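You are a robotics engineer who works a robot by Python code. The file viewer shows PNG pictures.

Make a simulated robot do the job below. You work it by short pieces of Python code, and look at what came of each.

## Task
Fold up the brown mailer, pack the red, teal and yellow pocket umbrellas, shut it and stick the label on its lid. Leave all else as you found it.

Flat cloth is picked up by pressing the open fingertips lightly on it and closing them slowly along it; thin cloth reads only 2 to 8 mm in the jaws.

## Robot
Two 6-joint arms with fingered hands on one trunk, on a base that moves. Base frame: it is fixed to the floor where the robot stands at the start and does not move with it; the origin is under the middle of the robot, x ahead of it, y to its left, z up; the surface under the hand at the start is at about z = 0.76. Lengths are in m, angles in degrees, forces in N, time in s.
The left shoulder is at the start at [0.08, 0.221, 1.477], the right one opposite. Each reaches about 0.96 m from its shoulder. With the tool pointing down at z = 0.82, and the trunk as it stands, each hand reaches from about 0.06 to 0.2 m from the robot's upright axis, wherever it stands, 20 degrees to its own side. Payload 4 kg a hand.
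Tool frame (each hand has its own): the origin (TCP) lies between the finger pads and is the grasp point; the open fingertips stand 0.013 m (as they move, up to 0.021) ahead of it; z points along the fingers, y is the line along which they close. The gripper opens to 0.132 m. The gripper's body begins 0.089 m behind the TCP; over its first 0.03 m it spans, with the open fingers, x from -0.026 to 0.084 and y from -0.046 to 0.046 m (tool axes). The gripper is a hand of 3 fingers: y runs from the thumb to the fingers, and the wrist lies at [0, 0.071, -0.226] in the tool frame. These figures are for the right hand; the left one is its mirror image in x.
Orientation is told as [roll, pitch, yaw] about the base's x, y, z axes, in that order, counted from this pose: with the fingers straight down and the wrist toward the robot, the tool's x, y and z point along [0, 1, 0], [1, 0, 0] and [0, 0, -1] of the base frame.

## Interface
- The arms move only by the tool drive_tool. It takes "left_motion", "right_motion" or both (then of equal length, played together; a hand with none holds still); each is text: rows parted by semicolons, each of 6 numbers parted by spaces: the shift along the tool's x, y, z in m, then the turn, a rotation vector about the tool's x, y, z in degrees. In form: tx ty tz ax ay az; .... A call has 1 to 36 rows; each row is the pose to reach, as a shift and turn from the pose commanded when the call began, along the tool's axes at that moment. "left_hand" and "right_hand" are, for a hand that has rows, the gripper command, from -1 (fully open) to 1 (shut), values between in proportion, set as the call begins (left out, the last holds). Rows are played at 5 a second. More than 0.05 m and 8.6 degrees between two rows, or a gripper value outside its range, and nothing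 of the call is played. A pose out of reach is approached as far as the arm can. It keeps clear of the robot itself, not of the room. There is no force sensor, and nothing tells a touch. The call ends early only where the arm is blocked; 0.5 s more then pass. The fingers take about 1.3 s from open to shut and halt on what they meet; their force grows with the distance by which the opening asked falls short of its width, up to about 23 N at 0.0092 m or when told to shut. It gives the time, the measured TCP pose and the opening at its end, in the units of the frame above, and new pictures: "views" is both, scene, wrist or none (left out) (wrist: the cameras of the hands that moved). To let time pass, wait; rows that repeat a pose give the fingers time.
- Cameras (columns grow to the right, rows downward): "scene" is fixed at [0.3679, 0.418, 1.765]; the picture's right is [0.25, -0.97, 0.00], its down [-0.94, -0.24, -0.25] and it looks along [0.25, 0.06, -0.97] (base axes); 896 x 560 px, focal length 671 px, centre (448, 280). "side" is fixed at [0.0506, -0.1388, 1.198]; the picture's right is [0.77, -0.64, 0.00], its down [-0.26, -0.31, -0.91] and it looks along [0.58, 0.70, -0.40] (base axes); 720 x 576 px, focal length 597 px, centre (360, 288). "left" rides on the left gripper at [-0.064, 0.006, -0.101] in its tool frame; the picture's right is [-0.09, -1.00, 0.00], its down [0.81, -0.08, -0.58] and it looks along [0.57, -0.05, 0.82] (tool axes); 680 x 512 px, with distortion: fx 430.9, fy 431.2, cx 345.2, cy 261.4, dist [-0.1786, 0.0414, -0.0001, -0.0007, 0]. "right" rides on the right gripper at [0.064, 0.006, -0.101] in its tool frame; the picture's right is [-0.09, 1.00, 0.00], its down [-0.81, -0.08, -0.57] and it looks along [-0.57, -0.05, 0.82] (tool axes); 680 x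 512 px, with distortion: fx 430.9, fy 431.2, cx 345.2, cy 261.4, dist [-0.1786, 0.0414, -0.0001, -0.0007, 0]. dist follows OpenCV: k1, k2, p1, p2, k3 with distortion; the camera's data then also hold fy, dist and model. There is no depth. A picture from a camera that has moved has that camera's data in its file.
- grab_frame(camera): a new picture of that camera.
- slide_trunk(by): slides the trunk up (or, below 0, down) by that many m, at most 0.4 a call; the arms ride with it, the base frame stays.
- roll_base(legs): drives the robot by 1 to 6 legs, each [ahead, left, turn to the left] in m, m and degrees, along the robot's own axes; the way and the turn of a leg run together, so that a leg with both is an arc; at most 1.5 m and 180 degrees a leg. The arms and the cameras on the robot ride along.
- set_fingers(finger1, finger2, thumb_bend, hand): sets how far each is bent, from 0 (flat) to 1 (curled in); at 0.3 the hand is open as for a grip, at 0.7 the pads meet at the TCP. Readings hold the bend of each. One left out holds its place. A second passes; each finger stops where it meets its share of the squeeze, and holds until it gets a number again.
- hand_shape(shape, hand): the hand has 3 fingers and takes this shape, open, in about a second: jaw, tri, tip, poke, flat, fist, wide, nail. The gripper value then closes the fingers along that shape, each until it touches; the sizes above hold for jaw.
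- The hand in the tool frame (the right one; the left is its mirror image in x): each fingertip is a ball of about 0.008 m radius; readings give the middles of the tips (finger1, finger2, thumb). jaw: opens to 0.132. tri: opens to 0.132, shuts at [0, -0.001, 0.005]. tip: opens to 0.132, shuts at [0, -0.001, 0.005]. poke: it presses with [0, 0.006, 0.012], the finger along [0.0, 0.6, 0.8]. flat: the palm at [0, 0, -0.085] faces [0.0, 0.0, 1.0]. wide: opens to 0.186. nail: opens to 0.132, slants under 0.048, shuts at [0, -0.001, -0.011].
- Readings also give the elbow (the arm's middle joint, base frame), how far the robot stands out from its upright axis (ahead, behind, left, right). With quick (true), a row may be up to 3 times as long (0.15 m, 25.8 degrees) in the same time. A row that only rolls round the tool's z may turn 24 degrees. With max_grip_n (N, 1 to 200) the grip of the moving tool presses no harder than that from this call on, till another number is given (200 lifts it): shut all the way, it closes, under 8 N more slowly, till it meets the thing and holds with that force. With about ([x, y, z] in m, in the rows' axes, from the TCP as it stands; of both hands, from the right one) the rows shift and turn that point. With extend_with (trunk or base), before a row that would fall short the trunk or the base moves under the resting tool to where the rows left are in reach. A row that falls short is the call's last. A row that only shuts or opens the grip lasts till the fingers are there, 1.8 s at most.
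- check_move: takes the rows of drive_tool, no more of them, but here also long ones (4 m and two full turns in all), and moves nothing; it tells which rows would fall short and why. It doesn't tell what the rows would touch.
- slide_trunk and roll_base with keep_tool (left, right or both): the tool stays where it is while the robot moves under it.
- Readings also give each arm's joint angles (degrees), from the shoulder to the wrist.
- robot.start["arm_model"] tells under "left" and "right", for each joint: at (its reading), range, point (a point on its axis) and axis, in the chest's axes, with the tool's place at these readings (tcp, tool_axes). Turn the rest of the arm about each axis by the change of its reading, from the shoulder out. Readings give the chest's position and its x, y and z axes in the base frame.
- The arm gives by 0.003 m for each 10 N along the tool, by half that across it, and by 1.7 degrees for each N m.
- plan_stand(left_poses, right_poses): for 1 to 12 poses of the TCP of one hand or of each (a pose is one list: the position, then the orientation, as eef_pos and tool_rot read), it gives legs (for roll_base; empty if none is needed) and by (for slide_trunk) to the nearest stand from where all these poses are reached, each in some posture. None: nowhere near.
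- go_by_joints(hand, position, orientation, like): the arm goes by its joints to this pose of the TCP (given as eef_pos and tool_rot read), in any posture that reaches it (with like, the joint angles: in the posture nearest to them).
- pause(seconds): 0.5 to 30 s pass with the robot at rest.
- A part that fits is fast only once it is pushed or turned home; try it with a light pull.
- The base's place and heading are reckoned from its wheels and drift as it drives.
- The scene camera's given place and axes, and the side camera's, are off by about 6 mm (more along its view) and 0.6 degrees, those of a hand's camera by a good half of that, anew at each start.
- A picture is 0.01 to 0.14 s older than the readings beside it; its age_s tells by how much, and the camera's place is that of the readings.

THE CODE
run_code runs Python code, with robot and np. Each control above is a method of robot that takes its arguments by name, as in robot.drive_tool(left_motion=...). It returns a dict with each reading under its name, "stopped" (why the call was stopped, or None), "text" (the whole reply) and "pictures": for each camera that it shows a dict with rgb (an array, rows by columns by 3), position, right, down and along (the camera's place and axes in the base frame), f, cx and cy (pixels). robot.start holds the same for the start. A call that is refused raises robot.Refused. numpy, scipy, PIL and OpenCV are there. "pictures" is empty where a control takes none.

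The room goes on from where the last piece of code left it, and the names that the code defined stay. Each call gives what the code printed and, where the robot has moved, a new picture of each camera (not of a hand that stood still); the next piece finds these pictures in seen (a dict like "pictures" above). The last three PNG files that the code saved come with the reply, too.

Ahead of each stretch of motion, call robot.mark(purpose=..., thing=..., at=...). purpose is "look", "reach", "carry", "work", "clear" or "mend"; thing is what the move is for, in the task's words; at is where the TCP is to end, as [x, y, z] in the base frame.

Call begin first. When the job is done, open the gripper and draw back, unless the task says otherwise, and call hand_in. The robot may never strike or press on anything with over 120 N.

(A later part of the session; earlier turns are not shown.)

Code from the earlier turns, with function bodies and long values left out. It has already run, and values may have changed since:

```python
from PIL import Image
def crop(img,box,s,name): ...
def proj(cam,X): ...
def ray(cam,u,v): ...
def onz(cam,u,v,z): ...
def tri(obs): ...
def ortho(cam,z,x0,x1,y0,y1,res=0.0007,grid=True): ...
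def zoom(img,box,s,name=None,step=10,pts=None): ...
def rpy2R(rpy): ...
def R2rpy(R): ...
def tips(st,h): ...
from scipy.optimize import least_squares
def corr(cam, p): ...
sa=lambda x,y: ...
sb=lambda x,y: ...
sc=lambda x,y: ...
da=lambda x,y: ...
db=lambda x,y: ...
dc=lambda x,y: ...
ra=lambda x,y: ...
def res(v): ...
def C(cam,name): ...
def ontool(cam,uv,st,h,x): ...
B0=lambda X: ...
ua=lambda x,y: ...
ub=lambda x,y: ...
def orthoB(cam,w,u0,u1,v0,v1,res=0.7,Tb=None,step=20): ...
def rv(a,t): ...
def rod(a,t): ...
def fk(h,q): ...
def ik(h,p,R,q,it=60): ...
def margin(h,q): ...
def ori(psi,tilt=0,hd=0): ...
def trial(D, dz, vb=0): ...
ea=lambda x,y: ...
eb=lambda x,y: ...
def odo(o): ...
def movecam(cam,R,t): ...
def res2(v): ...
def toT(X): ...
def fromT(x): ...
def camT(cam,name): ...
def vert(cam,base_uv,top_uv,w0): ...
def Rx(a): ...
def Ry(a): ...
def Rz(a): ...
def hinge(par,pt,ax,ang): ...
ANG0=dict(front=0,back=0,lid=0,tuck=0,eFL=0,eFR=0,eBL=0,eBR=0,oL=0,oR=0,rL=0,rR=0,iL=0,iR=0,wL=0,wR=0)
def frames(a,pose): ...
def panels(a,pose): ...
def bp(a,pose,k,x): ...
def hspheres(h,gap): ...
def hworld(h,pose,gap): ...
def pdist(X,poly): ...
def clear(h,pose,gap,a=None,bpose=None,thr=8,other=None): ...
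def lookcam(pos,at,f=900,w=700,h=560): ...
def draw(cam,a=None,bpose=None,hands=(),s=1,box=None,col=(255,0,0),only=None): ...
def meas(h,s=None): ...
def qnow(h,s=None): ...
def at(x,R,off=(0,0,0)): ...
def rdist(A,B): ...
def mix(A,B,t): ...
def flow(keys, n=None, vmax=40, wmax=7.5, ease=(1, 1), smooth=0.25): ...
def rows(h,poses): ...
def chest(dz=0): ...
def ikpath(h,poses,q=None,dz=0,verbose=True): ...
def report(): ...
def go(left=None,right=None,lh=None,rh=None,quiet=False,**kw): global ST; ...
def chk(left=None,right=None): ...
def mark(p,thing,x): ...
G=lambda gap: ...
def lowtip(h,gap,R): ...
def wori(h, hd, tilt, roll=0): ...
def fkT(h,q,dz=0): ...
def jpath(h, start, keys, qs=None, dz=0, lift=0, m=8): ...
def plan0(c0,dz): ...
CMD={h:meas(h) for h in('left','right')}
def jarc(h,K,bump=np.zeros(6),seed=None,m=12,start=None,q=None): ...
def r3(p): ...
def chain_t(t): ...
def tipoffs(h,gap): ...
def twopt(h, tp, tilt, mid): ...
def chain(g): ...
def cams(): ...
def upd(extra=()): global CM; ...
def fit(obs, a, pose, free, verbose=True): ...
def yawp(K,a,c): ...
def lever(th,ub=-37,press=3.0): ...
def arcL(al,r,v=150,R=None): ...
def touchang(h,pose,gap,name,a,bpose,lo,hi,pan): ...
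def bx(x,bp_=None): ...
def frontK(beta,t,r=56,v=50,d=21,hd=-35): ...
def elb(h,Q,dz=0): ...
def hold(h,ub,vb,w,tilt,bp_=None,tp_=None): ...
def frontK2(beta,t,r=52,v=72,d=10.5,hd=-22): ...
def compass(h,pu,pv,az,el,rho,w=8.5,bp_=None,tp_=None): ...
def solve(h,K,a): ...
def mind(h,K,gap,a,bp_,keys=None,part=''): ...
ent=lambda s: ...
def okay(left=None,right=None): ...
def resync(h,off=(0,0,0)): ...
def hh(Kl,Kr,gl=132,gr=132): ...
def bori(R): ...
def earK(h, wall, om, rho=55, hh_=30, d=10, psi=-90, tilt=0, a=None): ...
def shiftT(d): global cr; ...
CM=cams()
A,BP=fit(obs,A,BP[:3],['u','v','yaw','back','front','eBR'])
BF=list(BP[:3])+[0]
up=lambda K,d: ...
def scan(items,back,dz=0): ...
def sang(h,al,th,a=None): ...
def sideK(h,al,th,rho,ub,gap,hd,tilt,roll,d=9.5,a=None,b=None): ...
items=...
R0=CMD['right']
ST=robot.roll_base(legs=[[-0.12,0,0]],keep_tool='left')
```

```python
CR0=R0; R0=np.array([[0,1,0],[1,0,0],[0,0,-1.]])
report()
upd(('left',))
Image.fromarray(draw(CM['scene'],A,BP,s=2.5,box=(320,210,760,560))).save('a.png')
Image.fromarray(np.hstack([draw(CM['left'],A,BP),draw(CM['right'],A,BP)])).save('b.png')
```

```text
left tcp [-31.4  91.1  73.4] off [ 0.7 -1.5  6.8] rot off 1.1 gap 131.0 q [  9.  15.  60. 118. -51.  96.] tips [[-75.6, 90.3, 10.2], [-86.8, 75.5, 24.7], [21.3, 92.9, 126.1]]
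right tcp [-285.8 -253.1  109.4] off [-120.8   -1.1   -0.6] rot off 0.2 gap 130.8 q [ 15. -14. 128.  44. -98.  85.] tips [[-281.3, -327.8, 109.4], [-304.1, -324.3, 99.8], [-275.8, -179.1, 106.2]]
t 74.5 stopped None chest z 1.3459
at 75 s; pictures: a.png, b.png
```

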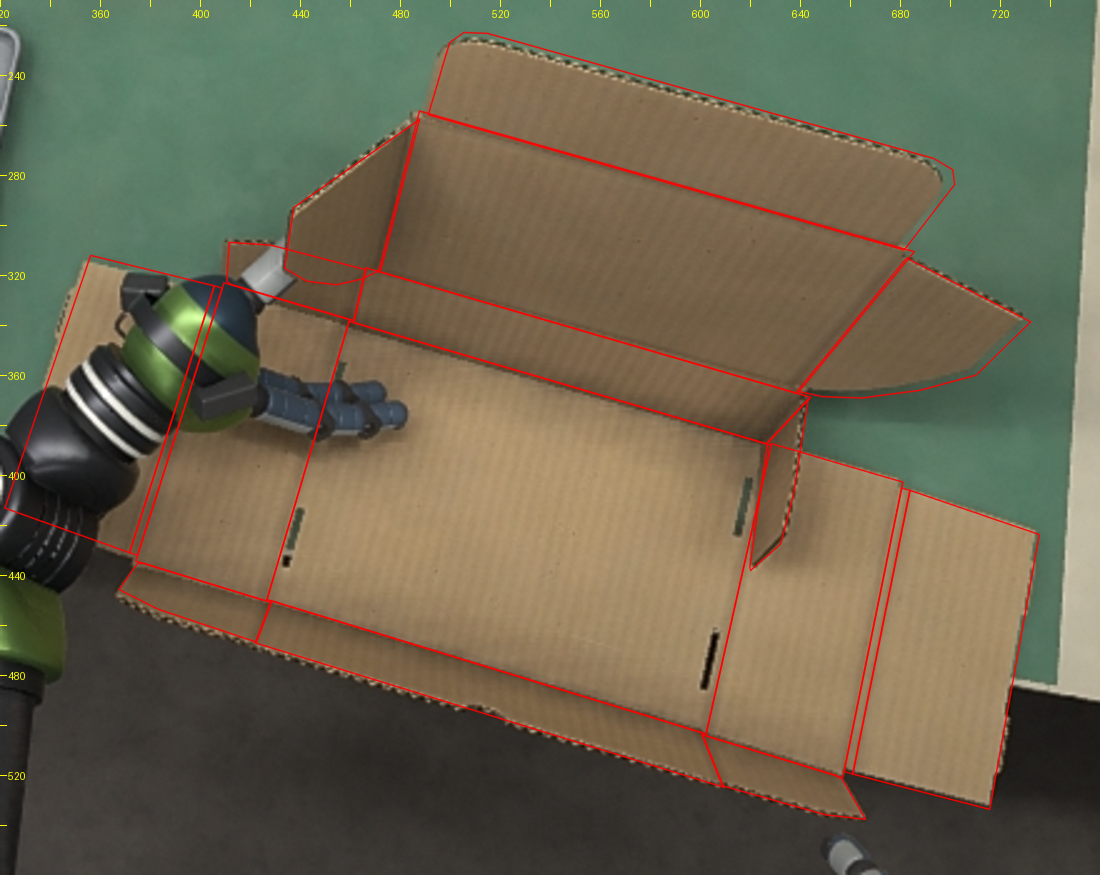

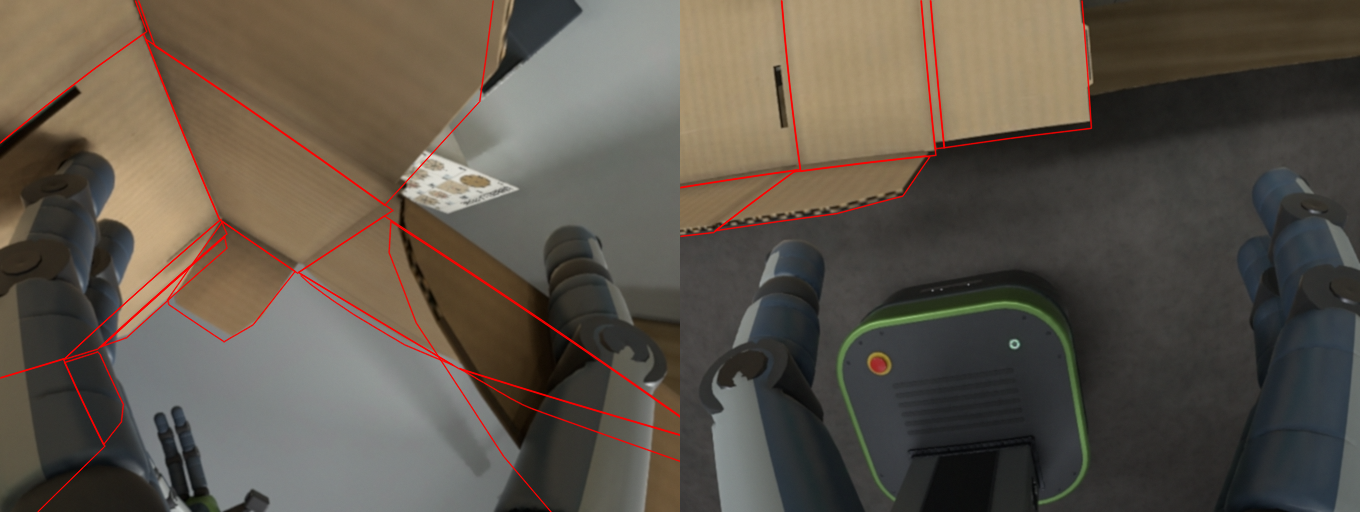

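```python
from scipy.ndimage import map_coordinates, gaussian_filter
def edgeobs(edges,a,pose,win=6,n=10,thr=4):
    F_=frames(a,pose); out=[]; cache={}
    for c,k,pa,pb in edges:
        if c not in cache: cache[c]=[gaussian_filter(CM[c]['rgb'][...,j].astype(float),0.7) for j in range(3)]
        for t in np.linspace(0.08,0.92,n):
            xy=np.array(pa,float)*(1-t)+np.array(pb,float)*t; xy2=xy+(np.array(pb,float)-pa)*0.01
            u0,u1=[proj(CM[c],F_[k][0]@np.r_[z,0]+F_[k][1]) for z in(xy,xy2)]; d=(u1-u0)/np.linalg.norm(u1-u0); nn=np.array([-d[1],d[0]])
            hgt,wid=cache[c][0].shape
            if not(8<u0[0]<wid-8 and 8<u0[1]<hgt-8): continue
            s=np.arange(-win,win+.01,.25); pr_=0
            pr_=np.mean([[map_coordinates(im,((u0+o*d)[None]+s[:,None]*nn-0.5).T[::-1],order=1) for im in cache[c]] for o in(-2,0,2)],0)
            g=np.linalg.norm(np.gradient(pr_,0.25,axis=1),axis=0); i=g.argmax()
            if g[i]>thr and 0<i<len(s)-1: out.append((c,k,xy,u0+s[i]*nn,nn))
    return out
def efit(edges,a,pose,free,win=6,verbose=True):
    pn=['u','v','yaw','tilt']; pose=list(pose)+[0]*(4-len(pose)); a={**ANG0,**a}
    for w_ in (win,3):
        ob=edgeobs(edges,a,pose,w_)
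        def un(x):
            a2=dict(a);p2=list(pose)
            for n,val in zip(free,x):
                if n in pn: p2[pn.index(n)]=float(val)
                else: a2[n]=float(val)
            return a2,p2
        def r(x):
            a2,p2=un(x); F_=frames(a2,p2)
            return np.array([(proj(CM[c],F_[k][0]@np.r_[xy,0]+F_[k][1])-uv)@nn for c,k,xy,uv,nn in ob])
        s=least_squares(r,[pose[pn.index(n)] if n in pn else a[n] for n in free],loss='soft_l1',f_scale=0.7); a,pose=un(s.x)
    if verbose: print({k:round(float(x),1) for k,x in zip(free,s.x)},'n',len(ob),'rms %.2f'%np.sqrt((s.fun**2).mean()))
    return a,pose
ES=[('scene','iR',(82.5,-215),(79,-293)),('scene','iR',(-82.5,-215),(-79,-293)),('scene','oR',(86,-150),(86,-210)),('scene','iR',(25,-293),(-25,-293)),('scene','iR',(79,-293),(62,-293)),('scene','iL',(79,293),(80,275))]
a_,b_=efit(ES,A,BP,['u','v','yaw'])
ER=[('right','iR',(-82.5,-215),(-79,-293)),('right','iR',(-79,-293),(-62,-293))]
a2,b2=efit(ER,A,b_,['u','v'],win=9)
a3,b3=efit([('scene','front',(-162.7,-110),(-162.7,-20)),('scene','front',(-162.7,110),(-162.7,20))],A,b_,['front'])
a3,b3=efit([('right','eFR',(-161,-127.5),(-157,-183.5)),('right','front',(-162.7,-128),(-162.7,-90))],A,b2,['front'])
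```

```text
{'u': -136.3, 'v': -7.8, 'yaw': -6.1} n 60 rms 0.22
{'u': -134.6, 'v': -8.3} n 20 rms 0.18
{'front': 72.6} n 20 rms 0.57
{'front': 72.7} n 12 rms 0.76
at 75 s; pictures: none, as the robot has not moved
```

```python
BP=BF=[-135.4,-8.0,-6.1,0]; A['front']=72.6
CMD['right']=(CR0[0]+[-120.5,-0.8,0],CR0[1])
tl=lambda om:np.interp(om,[0,90,180],[22,14,6])
Kpre=earK('right','F',0,55,32,20,-90,22)
Kmid=earK('right','F',0,55,75,24,-90,22)
pa=flow([CMD['right'],Kmid,Kpre],vmax=35,ease=(1,0))
arc=[earK('right','F',om,55,30,10,-90,tl(om),a={**A,'front':np.interp(om,[0,20,90,180],[73,78,73,66])}) for om in range(0,121,10)]
pb=flow([Kpre]+arc,vmax=16,ease=(0,1),smooth=0.05)
for K in pa: print(K[0].round(0), clear('right',K,132,A,BF,8,other=(CMD['left'],132)))
for K,om in zip(arc,range(0,121,10)): print(om,K[0].round(0), clear('right',K,132,{**A,'eFR':om,'front':np.interp(om,[0,20,90,180],[73,78,73,66])},BF,6,other=(CMD['left'],132)))
Q=ikpath('right',pa+pb); print(np.abs(elb('right',Q)[0][:,1]+16).round(0)); print(len(pa),len(pb),okay(right=pa+pb))
```

```text
[-288. -252.   99.] 
[-291. -251.   79.] 
[-287. -251.   53.] 
[-277. -252.   28.] 
0 [-267. -253.   29.] eFR/thtip:1 eFR/th:1
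10 [-257. -255.   33.] eFR/thtip:1 eFR/th:1
20 [-246. -255.   35.] eFR/thtip:1 eFR/th:1
30 [-237. -254.   37.] eFR/thtip:1 eFR/th:1
40 [-228. -251.   39.] eFR/thtip:1 eFR/th:1
50 [-220. -246.   42.] eFR/thtip:1 eFR/th:1
60 [-213. -240.   44.] eFR/thtip:1 eFR/th:2
70 [-207. -232.   46.] eFR/thtip:1 eFR/th:2
80 [-203. -224.   47.] eFR/thtip:1 eFR/th:2
90 [-200. -215.   49.] eFR/thtip:1 eFR/th:2
100 [-199. -205.   50.] eFR/thtip:1 eFR/th:2
110 [-199. -195.   50.] eFR/thtip:1 eFR/th:2
120 [-201. -186.   50.] eFR/thtip:1 eFR/th:2
right 13 rows; end q [  1.   2. 104.  39. -91.  96.] margins [ 92.  50.  20. 121.  19.  76.] min|q6| 87 step 5 err 0.0001 elbow [-591. -239.  211.]
[206. 204. 203. 206. 211. 216. 221. 224. 226. 226. 225. 224. 223.]
4 9 True
at 75 s; pictures: scene, side
```

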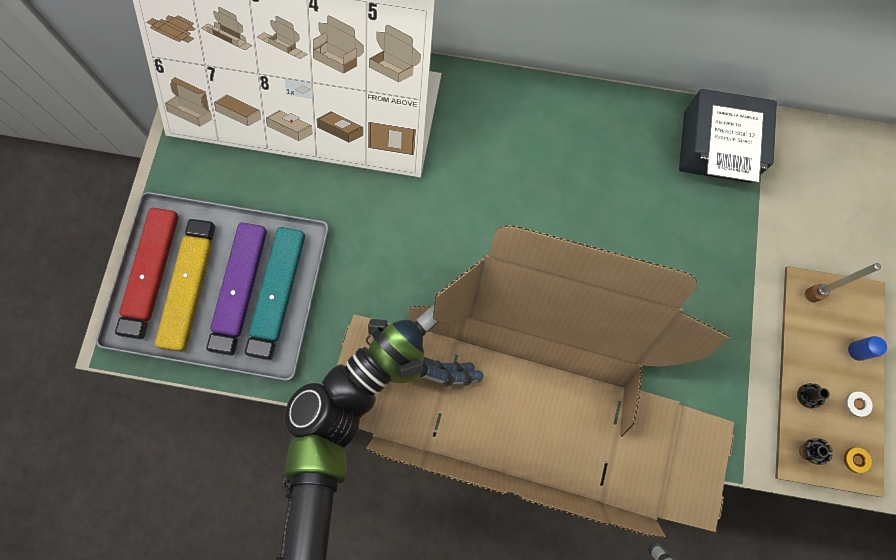

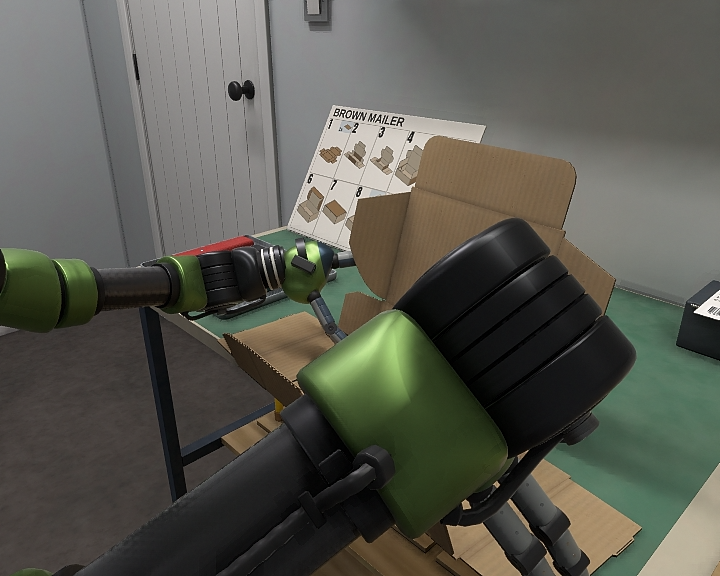

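```python
KL=(CMD['left'][0]+[0,0,-2.5],CMD['left'][1])
mark('work','front-right ear of the mailer',pb[-1][0])
go(left=[mix(CMD['left'],KL,.5),KL],right=pa+pb)
```

```text
left tcp [-31.8  90.8  74.9] off [ 0.3 -1.8 10.8] rot off 1.7 gap 131.5 q [  9.  15.  60. 118. -51.  97.] tips [[-72.9, 89.6, 13.3], [-87.8, 74.9, 26.9], [21.5, 93.0, 126.9]]
right tcp [-199.5 -184.3   47.7] off [ 1.2  1.5 -1.9] rot off 0.2 gap 131.6 q [  1.   2. 104.  39. -91.  96.] tips [[-194.6, -258.9, 45.3], [-218.7, -255.5, 40.3], [-190.7, -108.7, 43.6]]
t 77.9 stopped None chest z 1.3466
at 78 s; pictures: scene, right, side
```

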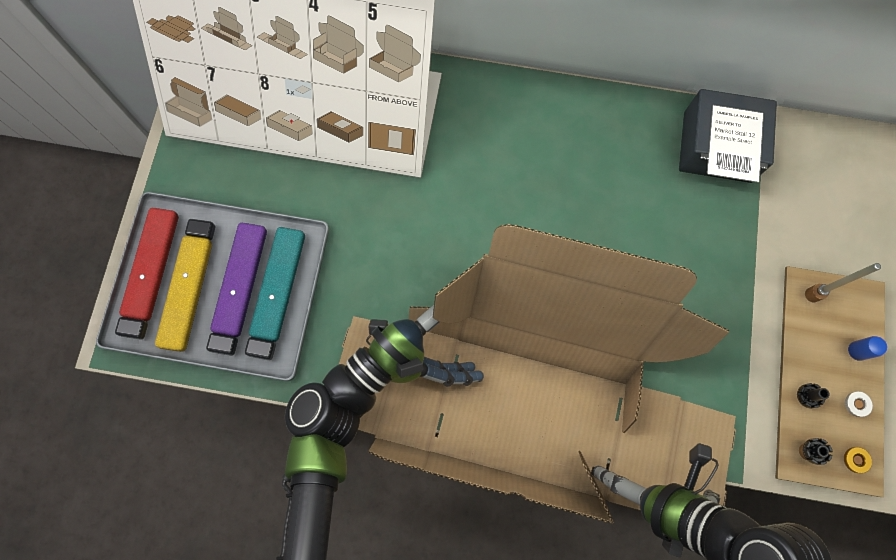

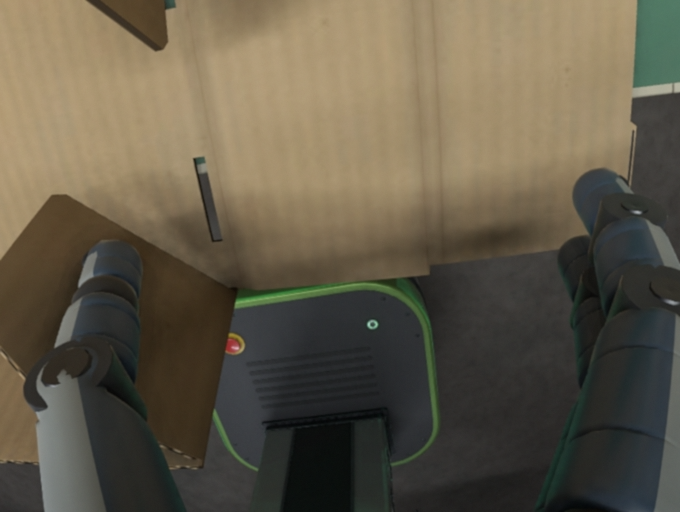

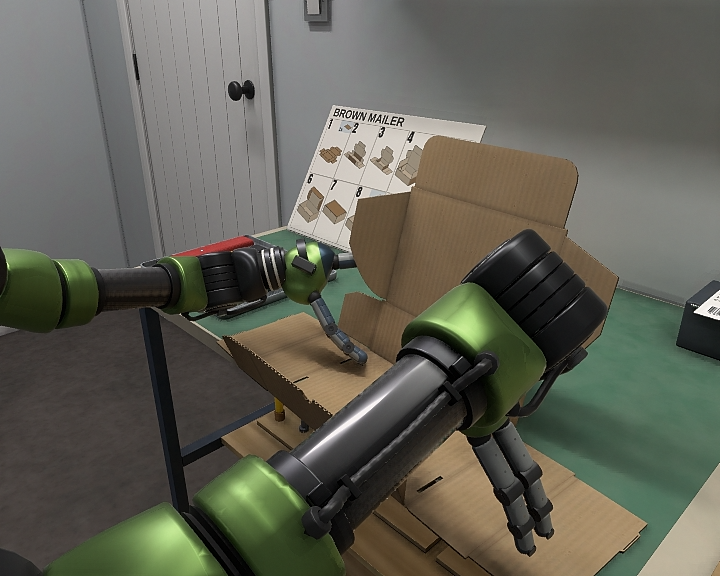

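```python
upd()
A['eFR']=120
a_,b_=efit([ES[0],ES[2],ES[3],ES[4],ES[5],('scene','oL',(-86,150),(-86,200))],A,BP,['u','v','yaw'],win=8)
a2,b2=efit([('right','oR',(-86,-140),(-86,-208)),('right','iR',(-82.5,-217),(-80,-265)),('right','iR',(-20,-293),(20,-293))],A,b_,['u','v'],win=9)
a3,_=fit([('right','eFR',(-88,-206),(65,195)),('right','eFR',(-161,-127.5),(203,467))],A,b2,['front','eFR'])
Image.fromarray(draw(CM['right'],a3,b2,s=1.5)).save('a.png')
```

```text
{'u': -133.3, 'v': -10.2, 'yaw': -5.0} n 60 rms 0.36
{'u': -132.4, 'v': -12.9} n 25 rms 1.04
{'front': np.float64(69.6), 'eFR': np.float64(129.3)} res [4.4 2.1]
at 78 s; pictures: a.png
```

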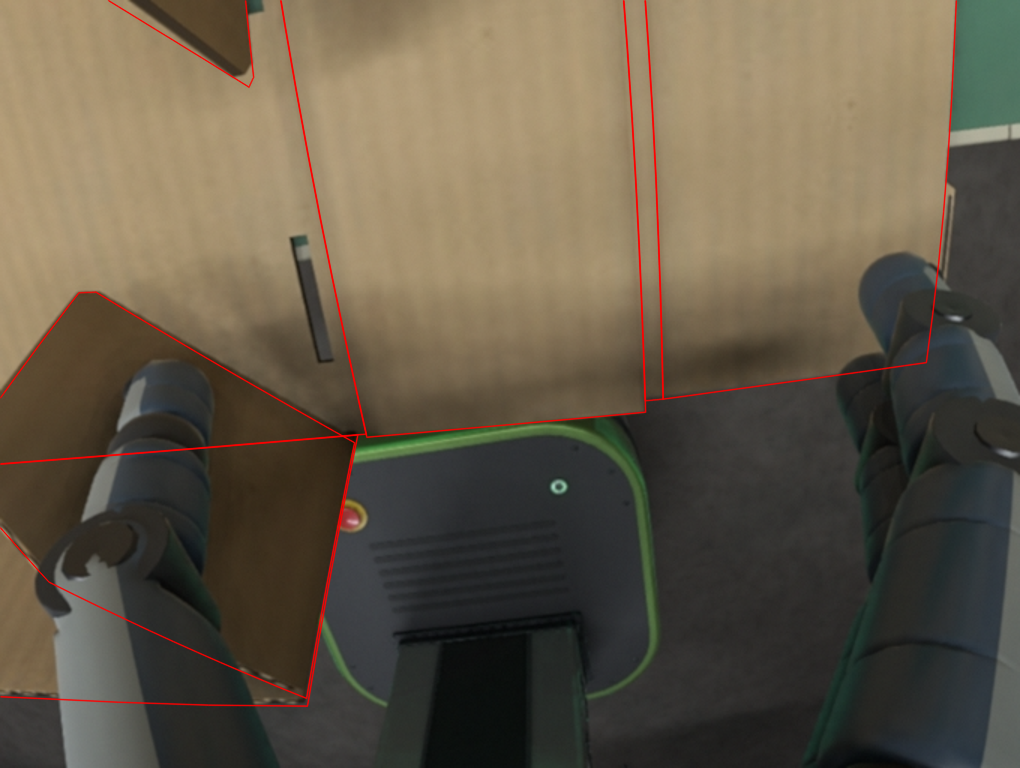

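```python
BP=BF=[-132.8,-11.5,-5.0,0]
arc=[earK('right','F',om,54,30,10,-90,tl(om),a={**A,'front':np.interp(om,[130,180],[69,65])}) for om in (140,150,160,170,177)]
pb=flow([CMD['right']]+arc,vmax=13,smooth=0.05)
for K,om in zip(arc,(140,150,160,170,177)): print(om,K[0].round(0), clear('right',K,132,{**A,'eFR':om,'front':np.interp(om,[130,180],[69,65])},BF,6,other=(CMD['left'],132)))
Q=ikpath('right',pb); print(np.abs(elb('right',Q)[0][:,1]+16).round(0))
if okay(right=pb):
    mark('work','front-right ear of the mailer',pb[-1][0]); go(right=pb)
```

```text
140 [-205. -173.   48.] eFR/thtip:1 eFR/th:2
150 [-211. -166.   45.] eFR/thtip:1 eFR/th:2
160 [-218. -160.   43.] eFR/thtip:1 eFR/th:2
170 [-226. -155.   39.] eFR/thtip:0 eFR/th:2
177 [-232. -153.   37.] front/thtip:3 front/th:4 eFR/thtip:0 eFR/th:2
right 6 rows; end q [ -3.   0. 105.  39. -92. 101.] margins [104.  66.  42. 125.  23.  71.] min|q6| 92 step 1 err 0.0001 elbow [-603. -236.  210.]
[223. 222. 221. 220. 220. 220.]
left tcp [-32.   90.7  74.8] off [ 0.1 -1.9 10.7] rot off 1.6 gap 131.7 q [  9.  15.  60. 118. -51.  97.] tips [[-73.1, 89.5, 13.2], [-87.9, 74.8, 26.8], [21.3, 92.9, 126.8]]
right tcp [-229.9 -153.1   36.7] off [ 1.9 -0.6  0.1] rot off 0.6 gap 130.9 q [ -3.   0. 105.  39. -92. 101.] tips [[-224.1, -227.6, 32.7], [-248.6, -224.5, 29.7], [-222.1, -78.8, 33.4]]
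t 79.7 stopped None chest z 1.3466
at 80 s; pictures: scene, right, side
```

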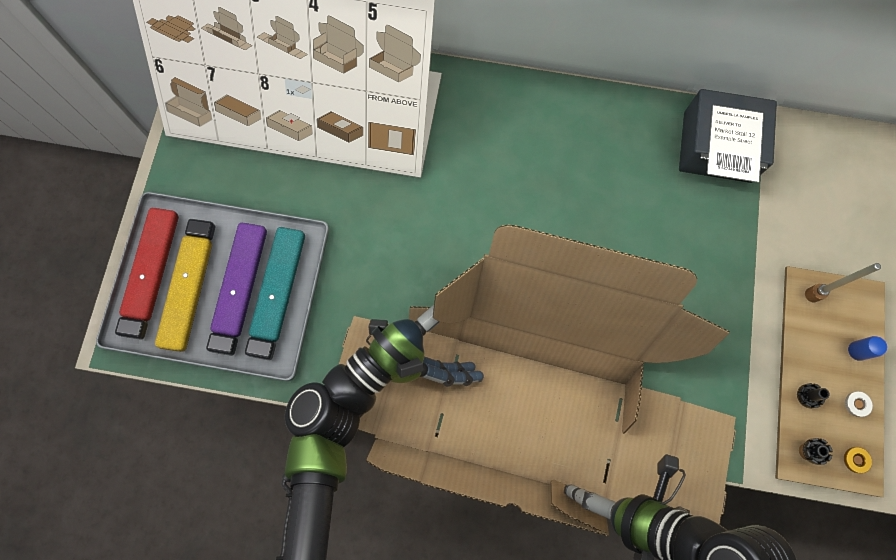

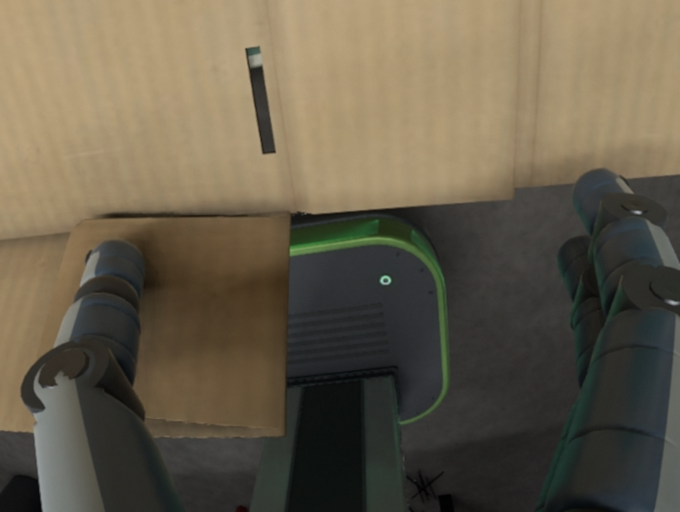

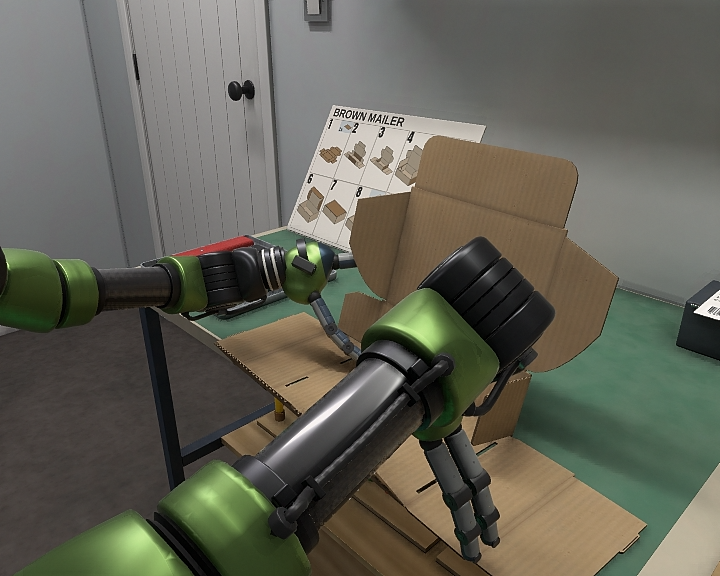

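```python
upd()
a_,b_=efit([ES[0],ES[2],ES[3],ES[4],ES[5],('scene','oL',(-86,150),(-86,200))],A,BP,['u','v','yaw'],win=8)
a3,b3=fit([('right','eFR',(-88,-206),(80,221)),('right','eFR',(-161,-127.5),(285,436)),('right','oR',(-86,-210),(514,200)),('right','oR',(-86,-130.5),(294,213))],{**A,'eFR':170,'front':60},b_,['front','eFR','u','v'])
a4,_=efit([('scene','front',(-162.7,-60),(-162.7,-20)),('scene','front',(-162.7,110),(-162.7,20))],a3,b_,['front'])
Image.fromarray(draw(CM['right'],a3,b3,s=1.5)).save('a.png')
Image.fromarray(draw(CM['scene'],a3,b_,s=5,box=(500,440,680,560))).save('b.png')
```

```text
{'u': -133.8, 'v': -10.1, 'yaw': -5.1} n 60 rms 0.24
{'front': np.float64(54.7), 'eFR': np.float64(171.5), 'u': np.float64(-132.8), 'v': np.float64(-12.1)} res [2.9 1.7 1.6 2.8]
{'front': 57.1} n 20 rms 0.42
at 80 s; pictures: a.png, b.png
```

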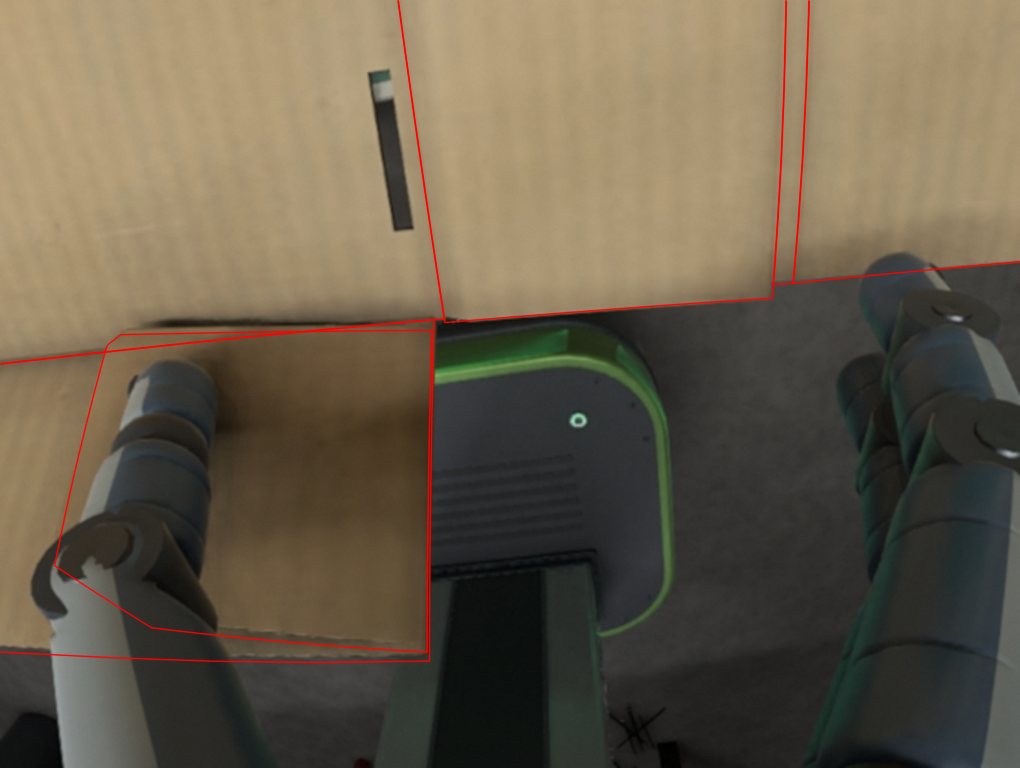

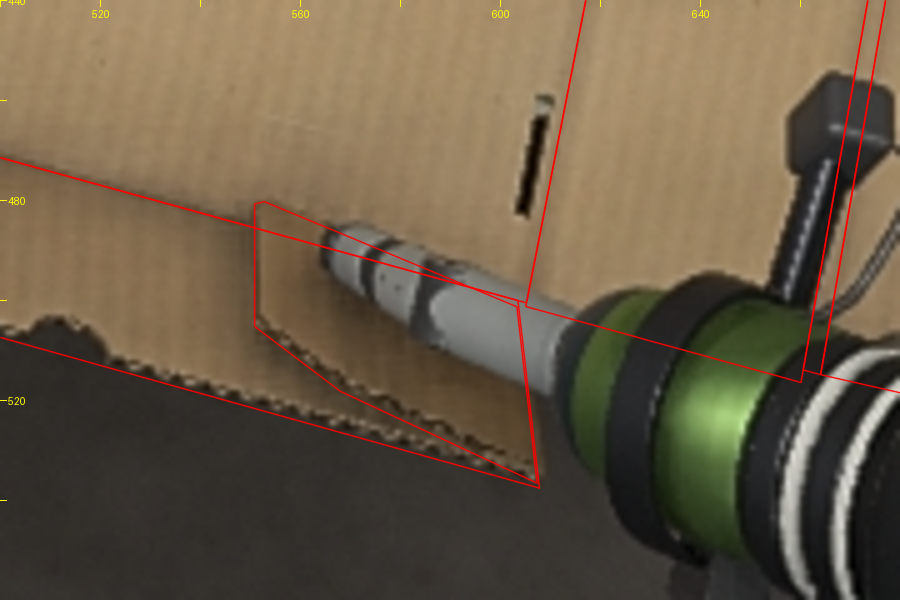

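```python
BP=BF=[-133.3,-11.0,-5.1,0]
A.update(front=72,eFR=88)
def thK(h,x,gap,hd,tilt,roll=0,b=None):
    s=1 if h=='left' else -1; b=b or BF
    return at(bx([x[0],x[1]*s,x[2]],b),Rz(b[2])@wori(h,-s*hd,tilt,roll),tipoffs(h,gap)[2])
ret=[earK('right','F',om,55,31,d,-90,t,a={**A,'front':f}) for om,d,t,f in((155,13,8,67),(130,13,11,70),(105,13,15,72))]+[thK('right',(-45,152,46),132,3,20)]
pa=flow([CMD['right']]+ret,vmax=28,smooth=0.05)
GP=62
ks=[ret[-1],thK('right',(-85,225,42),GP+10,10,38),thK('right',(-112,258,8),GP,17,60),thK('right',(-100,264,-17),GP,20,72),thK('right',(-52,264,-19),GP,20,75)]
pb=flow(ks,vmax=30,smooth=0.12)
for i,K in enumerate(pb):
    g=max(GP,132-20*i); print(K[0].round(0),g,clear('right',K,g,A,BF,10))
lift=[sideK('right',al,0,rho,ub,GP,hd,t,r) for al,rho,ub,hd,t,r in((0,49,-48,20,75,0),(15,50,-42,22,70,0),(30,51,-33,24,63,-3),(45,52,-22,25,55,-6),(60,53,-10,24,46,-10),(75,54,0,22,38,-13),(88,55,8,18,31,-16))]
def touch_o(h,K,gap,a,th=0):
    n,c,r=hworld(h,K,gap); sd='L' if h=='left' else 'R'
    for x in np.arange(120,-10,-1.):
        P_=panels(sang(h,x,th,a),BF); d=np.min([pdist(c,P_[k+sd])-r-0.9 for k in 'oi'],0)
        if d.min()<0: return x,n[d.argmin()],int(d.argmin())
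for K in lift: print(K[0].round(0),touch_o('right',K,GP,A),clear('right',K,GP,{**A,'oR':125},BF,12))
Q=ikpath('right',pa+pb+lift); print(np.abs(elb('right',Q)[0][:,1]+16).round(0)); print(len(pa),len(pb))
```

```text
[-202. -239.   49.] 132 
[-213. -249.   48.] 112 
[-228. -264.   46.] 92 
[-240. -275.   41.] 72 
[-248. -283.   30.] 62 
[-256. -291.   19.] 62 
[-261. -298.    8.] 62 
[-255. -302.   -7.] 62 
[-235. -305.  -16.] 62 iR/thtip:9 iR/th:9
[-214. -307.  -17.] 62 iR/th:3 iR/thtip:9
[-202. -308.  -18.] 62 iR/th:1 iR/thtip:10 table/f1tip:-1 table/f1:2 table/f2tip:5 table/f2:8
[-198. -309.   -8.] (np.float64(4.0), 'th', 32) table/f1tip:-4 table/f1:0 table/f2tip:1 table/f2:4
[-191. -308.   27.] (np.float64(21.0), 'th', 31) table/f2tip:7 table/f2:9
[-180. -298.   60.] (np.float64(39.0), 'th', 30) 
[-168. -281.   89.] (np.float64(54.0), 'th', 30) 
[-156. -256.  112.] (np.float64(68.0), 'th', 30) 
[-147. -225.  129.] (np.float64(80.0), 'th', 32) 
[-141. -195.  137.] (np.float64(91.0), 'th', 33) 
right 24 rows; end q [  7.   4. 110.  50. -88.  85.] margins [66. 50. 36. 86. 20. 71.] min|q6| 88 step 19 err 0.0001 elbow [-579. -246.  213.]
[220. 221. 223. 226. 227. 227. 225. 220. 210. 199. 188. 181. 180. 191.
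 211. 224. 231. 229. 226. 227. 231. 234. 234. 230.]
6 11
at 80 s; pictures: none, as the robot has not moved
```

```python
ks=[ret[-1],thK('right',(-70,205,44),GP+20,14,34),thK('right',(-104,246,16),GP,25,55),thK('right',(-100,260,-17),GP,24,70),thK('right',(-64,262,-18),GP,20,74)]
pb=flow(ks,vmax=30,smooth=0.10)
for i,K in enumerate(pb):
    g=max(GP,132-20*i); print(K[0].round(0),g,clear('right',K,g,A,BF,12))
lift=[sideK('right',al,0,rho,ub,GP,hd,t,r) for al,rho,ub,hd,t,r in((0,48,-64,20,74,0),(13,49,-60,22,70,0),(26,50,-46,24,64,-3),(40,52,-30,25,56,-6),(55,53,-15,24,47,-10),(70,54,-2,22,39,-13),(84,55,8,18,31,-16))]
for K in lift: print(K[0].round(0),touch_o('right',K,GP,A),clear('right',K,GP,{**A,'oR':125},BF,12))
Q=ikpath('right',pa+pb+lift); print(np.abs(elb('right',Q)[0][:,1]+16).round(0)); print(len(pa),len(pb)); print(okay(right=pa+pb))
cam=lookcam([-700,-500,300],[-170,-200,30],f=1100)
Image.fromarray(np.hstack([draw(cam,A,BF,[('right',pb[-1],GP)]),draw(cam,sang('right',90,0),BF,[('right',lift[-1],GP)])])).save('a.png')
```

```text
[-199. -237.   49.] 132 
[-205. -244.   49.] 112 
[-213. -254.   48.] 92 
[-221. -262.   43.] 72 
[-231. -270.   34.] 62 
[-240. -278.   26.] 62 
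[-248. -286.   16.] 62 
[-248. -292.    1.] 62 iR/thtip:11
[-245. -299.  -14.] 62 
[-225. -303.  -16.] 62 iR/th:6 iR/thtip:8
[-214. -305.  -17.] 62 iR/th:2 iR/thtip:9 table/f1tip:10
[-214. -306.   -8.] (np.float64(2.0), 'th', 34) table/f1tip:11
[-209. -306.   22.] (np.float64(16.0), 'th', 33) 
[-193. -300.   50.] (np.float64(33.0), 'th', 31) 
[-177. -287.   79.] (np.float64(49.0), 'th', 30) 
[-162. -265.  105.] (np.float64(64.0), 'th', 30) 
[-150. -236.  125.] (np.float64(76.0), 'th', 31) 
[-142. -205.  136.] (np.float64(88.0), 'th', 33) 
right 24 rows; end q [  8.   4. 110.  51. -89.  84.] margins [66. 55. 37. 87. 17. 71.] min|q6| 89 step 19 err 0.0001 elbow [-579. -248.  213.]
[220. 221. 223. 226. 227. 227. 226. 224. 220. 214. 207. 202. 200. 202.
 209. 218. 222. 220. 217. 222. 229. 233. 235. 232.]
6 11
True
at 80 s; pictures: scene, side, a.png
```

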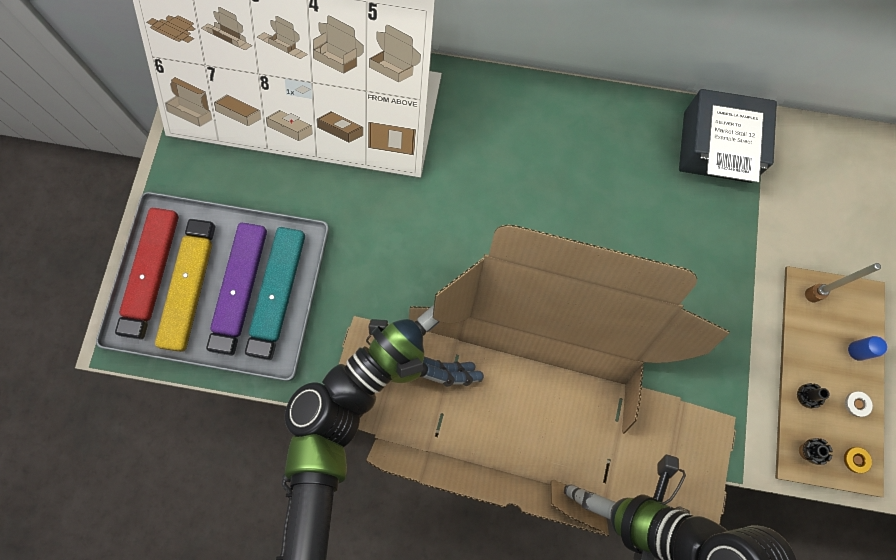

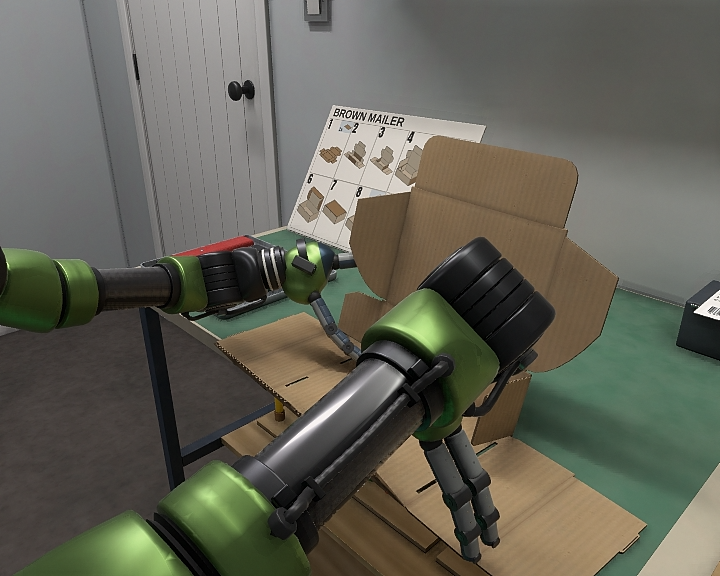

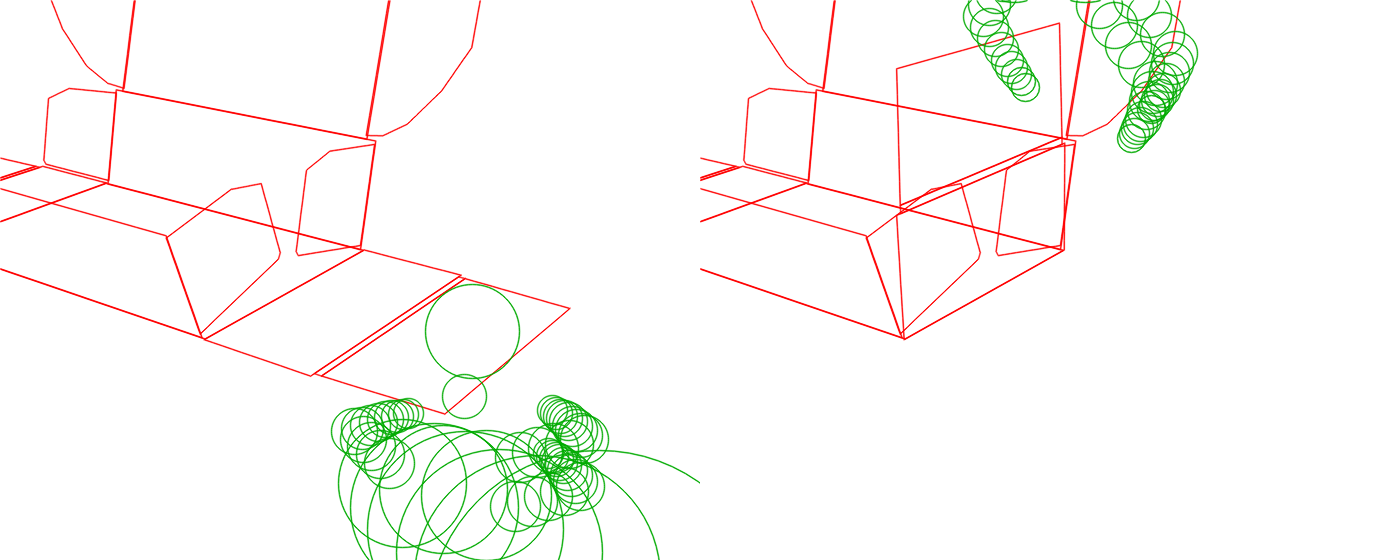

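```python
mark('clear','front-right ear of the mailer',pa[-1][0]); go(right=pa,quiet=True)
mark('reach','right side wall of the mailer',pb[-1][0]); go(right=pb,rh=G(GP))
upd(('left',))
Image.fromarray(np.hstack([draw(CM['left'],A,BP),draw(CM['right'],A,BP)])).save('a.png')
Image.fromarray(draw(CM['scene'],A,BP,s=4,box=(540,330,780,560))).save('b.png')
```

```text
left tcp [-31.8  90.6  74.8] off [ 0.3 -2.  10.7] rot off 1.8 gap 131.7 q [  9.  15.  59. 118. -51.  97.] tips [[-73.0, 89.5, 13.3], [-87.9, 74.8, 26.9], [22.2, 92.6, 127.3]]
right tcp [-213.7 -304.7  -17.1] off [ 0.4  0.6 -0.2] rot off 0.2 gap 62.1 q [ 38.  -5.  74.  77. -90. -12.] tips [[-195.7, -339.8, -7.1], [-202.2, -341.1, -29.3], [-220.4, -265.8, -17.7]]
t 84.5 stopped None chest z 1.3472
at 84 s; pictures: scene, right, side, a.png, b.png
```

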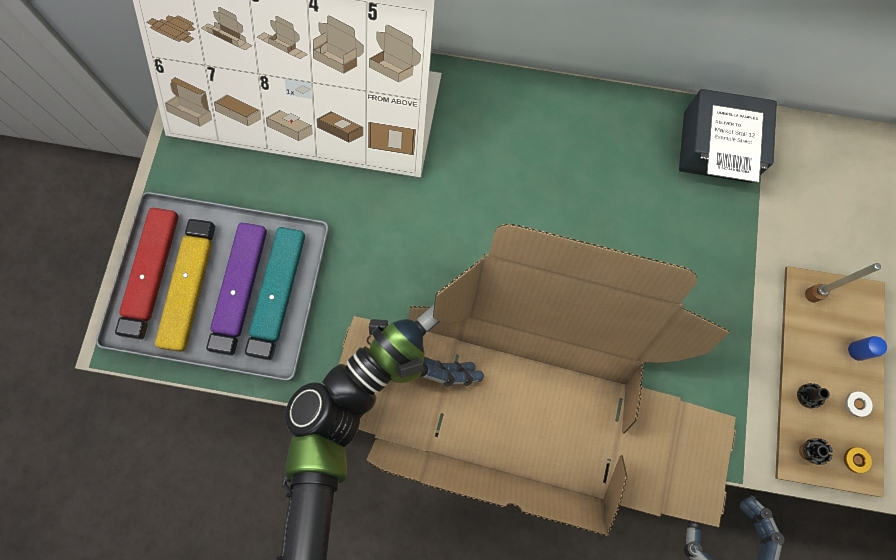

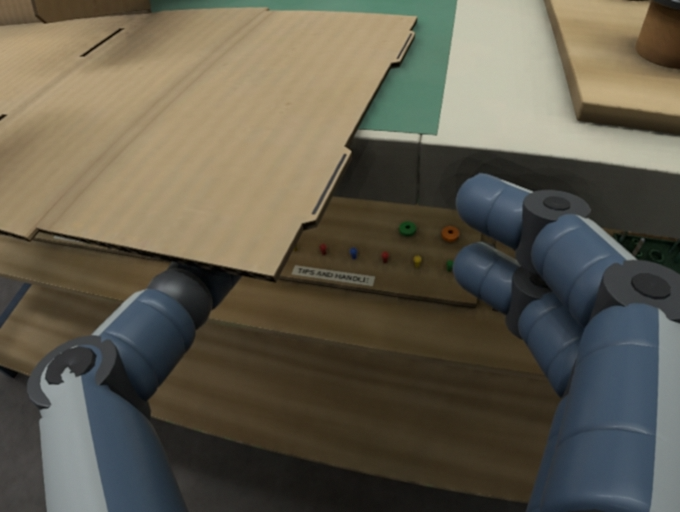

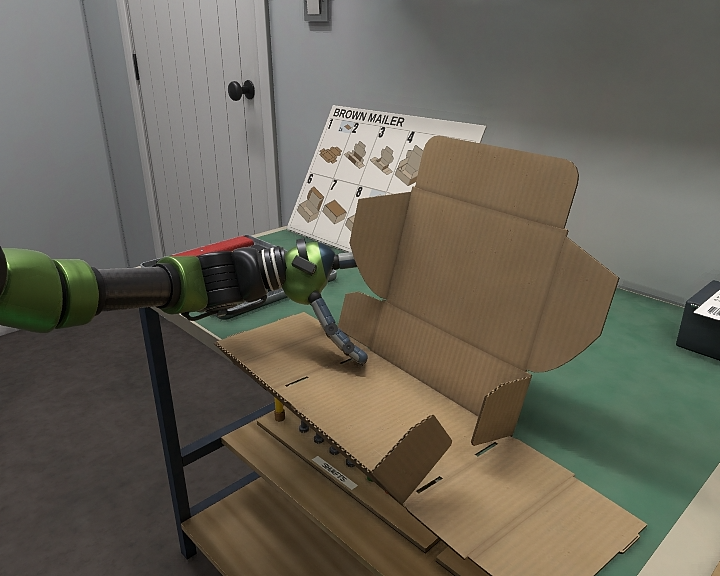

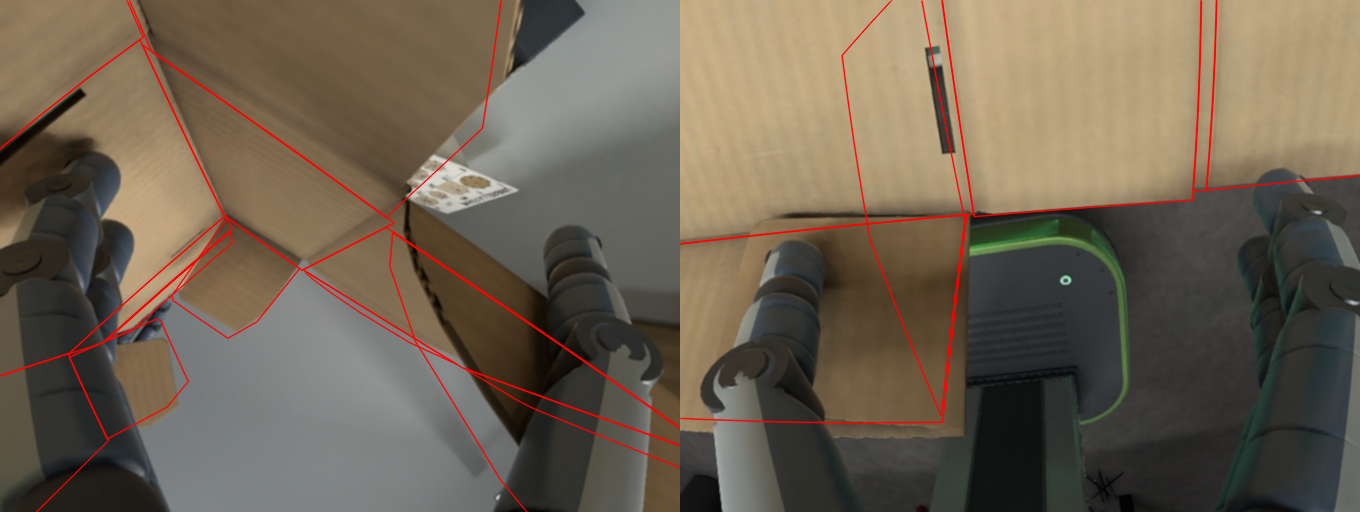

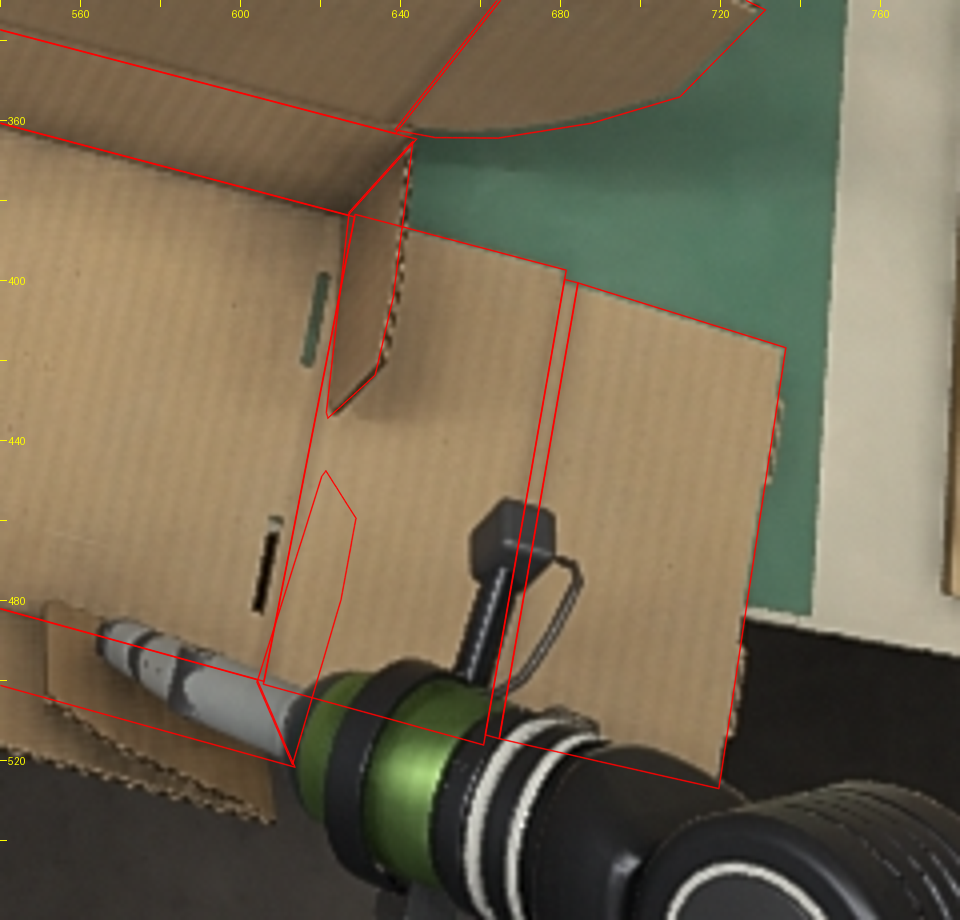

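```python
upd(('left',))
a3,_=efit([('scene','front',(-162.7,-110),(-162.7,-20)),('scene','front',(-162.7,110),(-162.7,20))],{**A,'front':58},[-133.8,-10.1,-5.1],['front'])
a3,_=efit([('scene','eFR',(-161,-127.5),(-157,-183.5)),('scene','eFR',(-145,-208),(-157,-183.5))],a3,[-133.8,-10.1,-5.1],['eFR'])
A.update(front=a3['front'],eFR=a3['eFR'])
Image.fromarray(np.hstack([draw(CM['left'],A,BP),draw(CM['right'],A,BP,[('right',meas('right'),62)])])).save('a.png')
Image.fromarray(draw(CM['scene'],A,BP,s=4,box=(540,330,780,560))).save('b.png')
Image.fromarray(draw(CM['side'],A,BP,s=2.5,box=(300,300,680,576))).save('c.png')
```

```text
{'front': 57.4} n 20 rms 0.38
{'eFR': 88.8} n 20 rms 0.69
at 84 s; pictures: a.png, b.png, c.png
```

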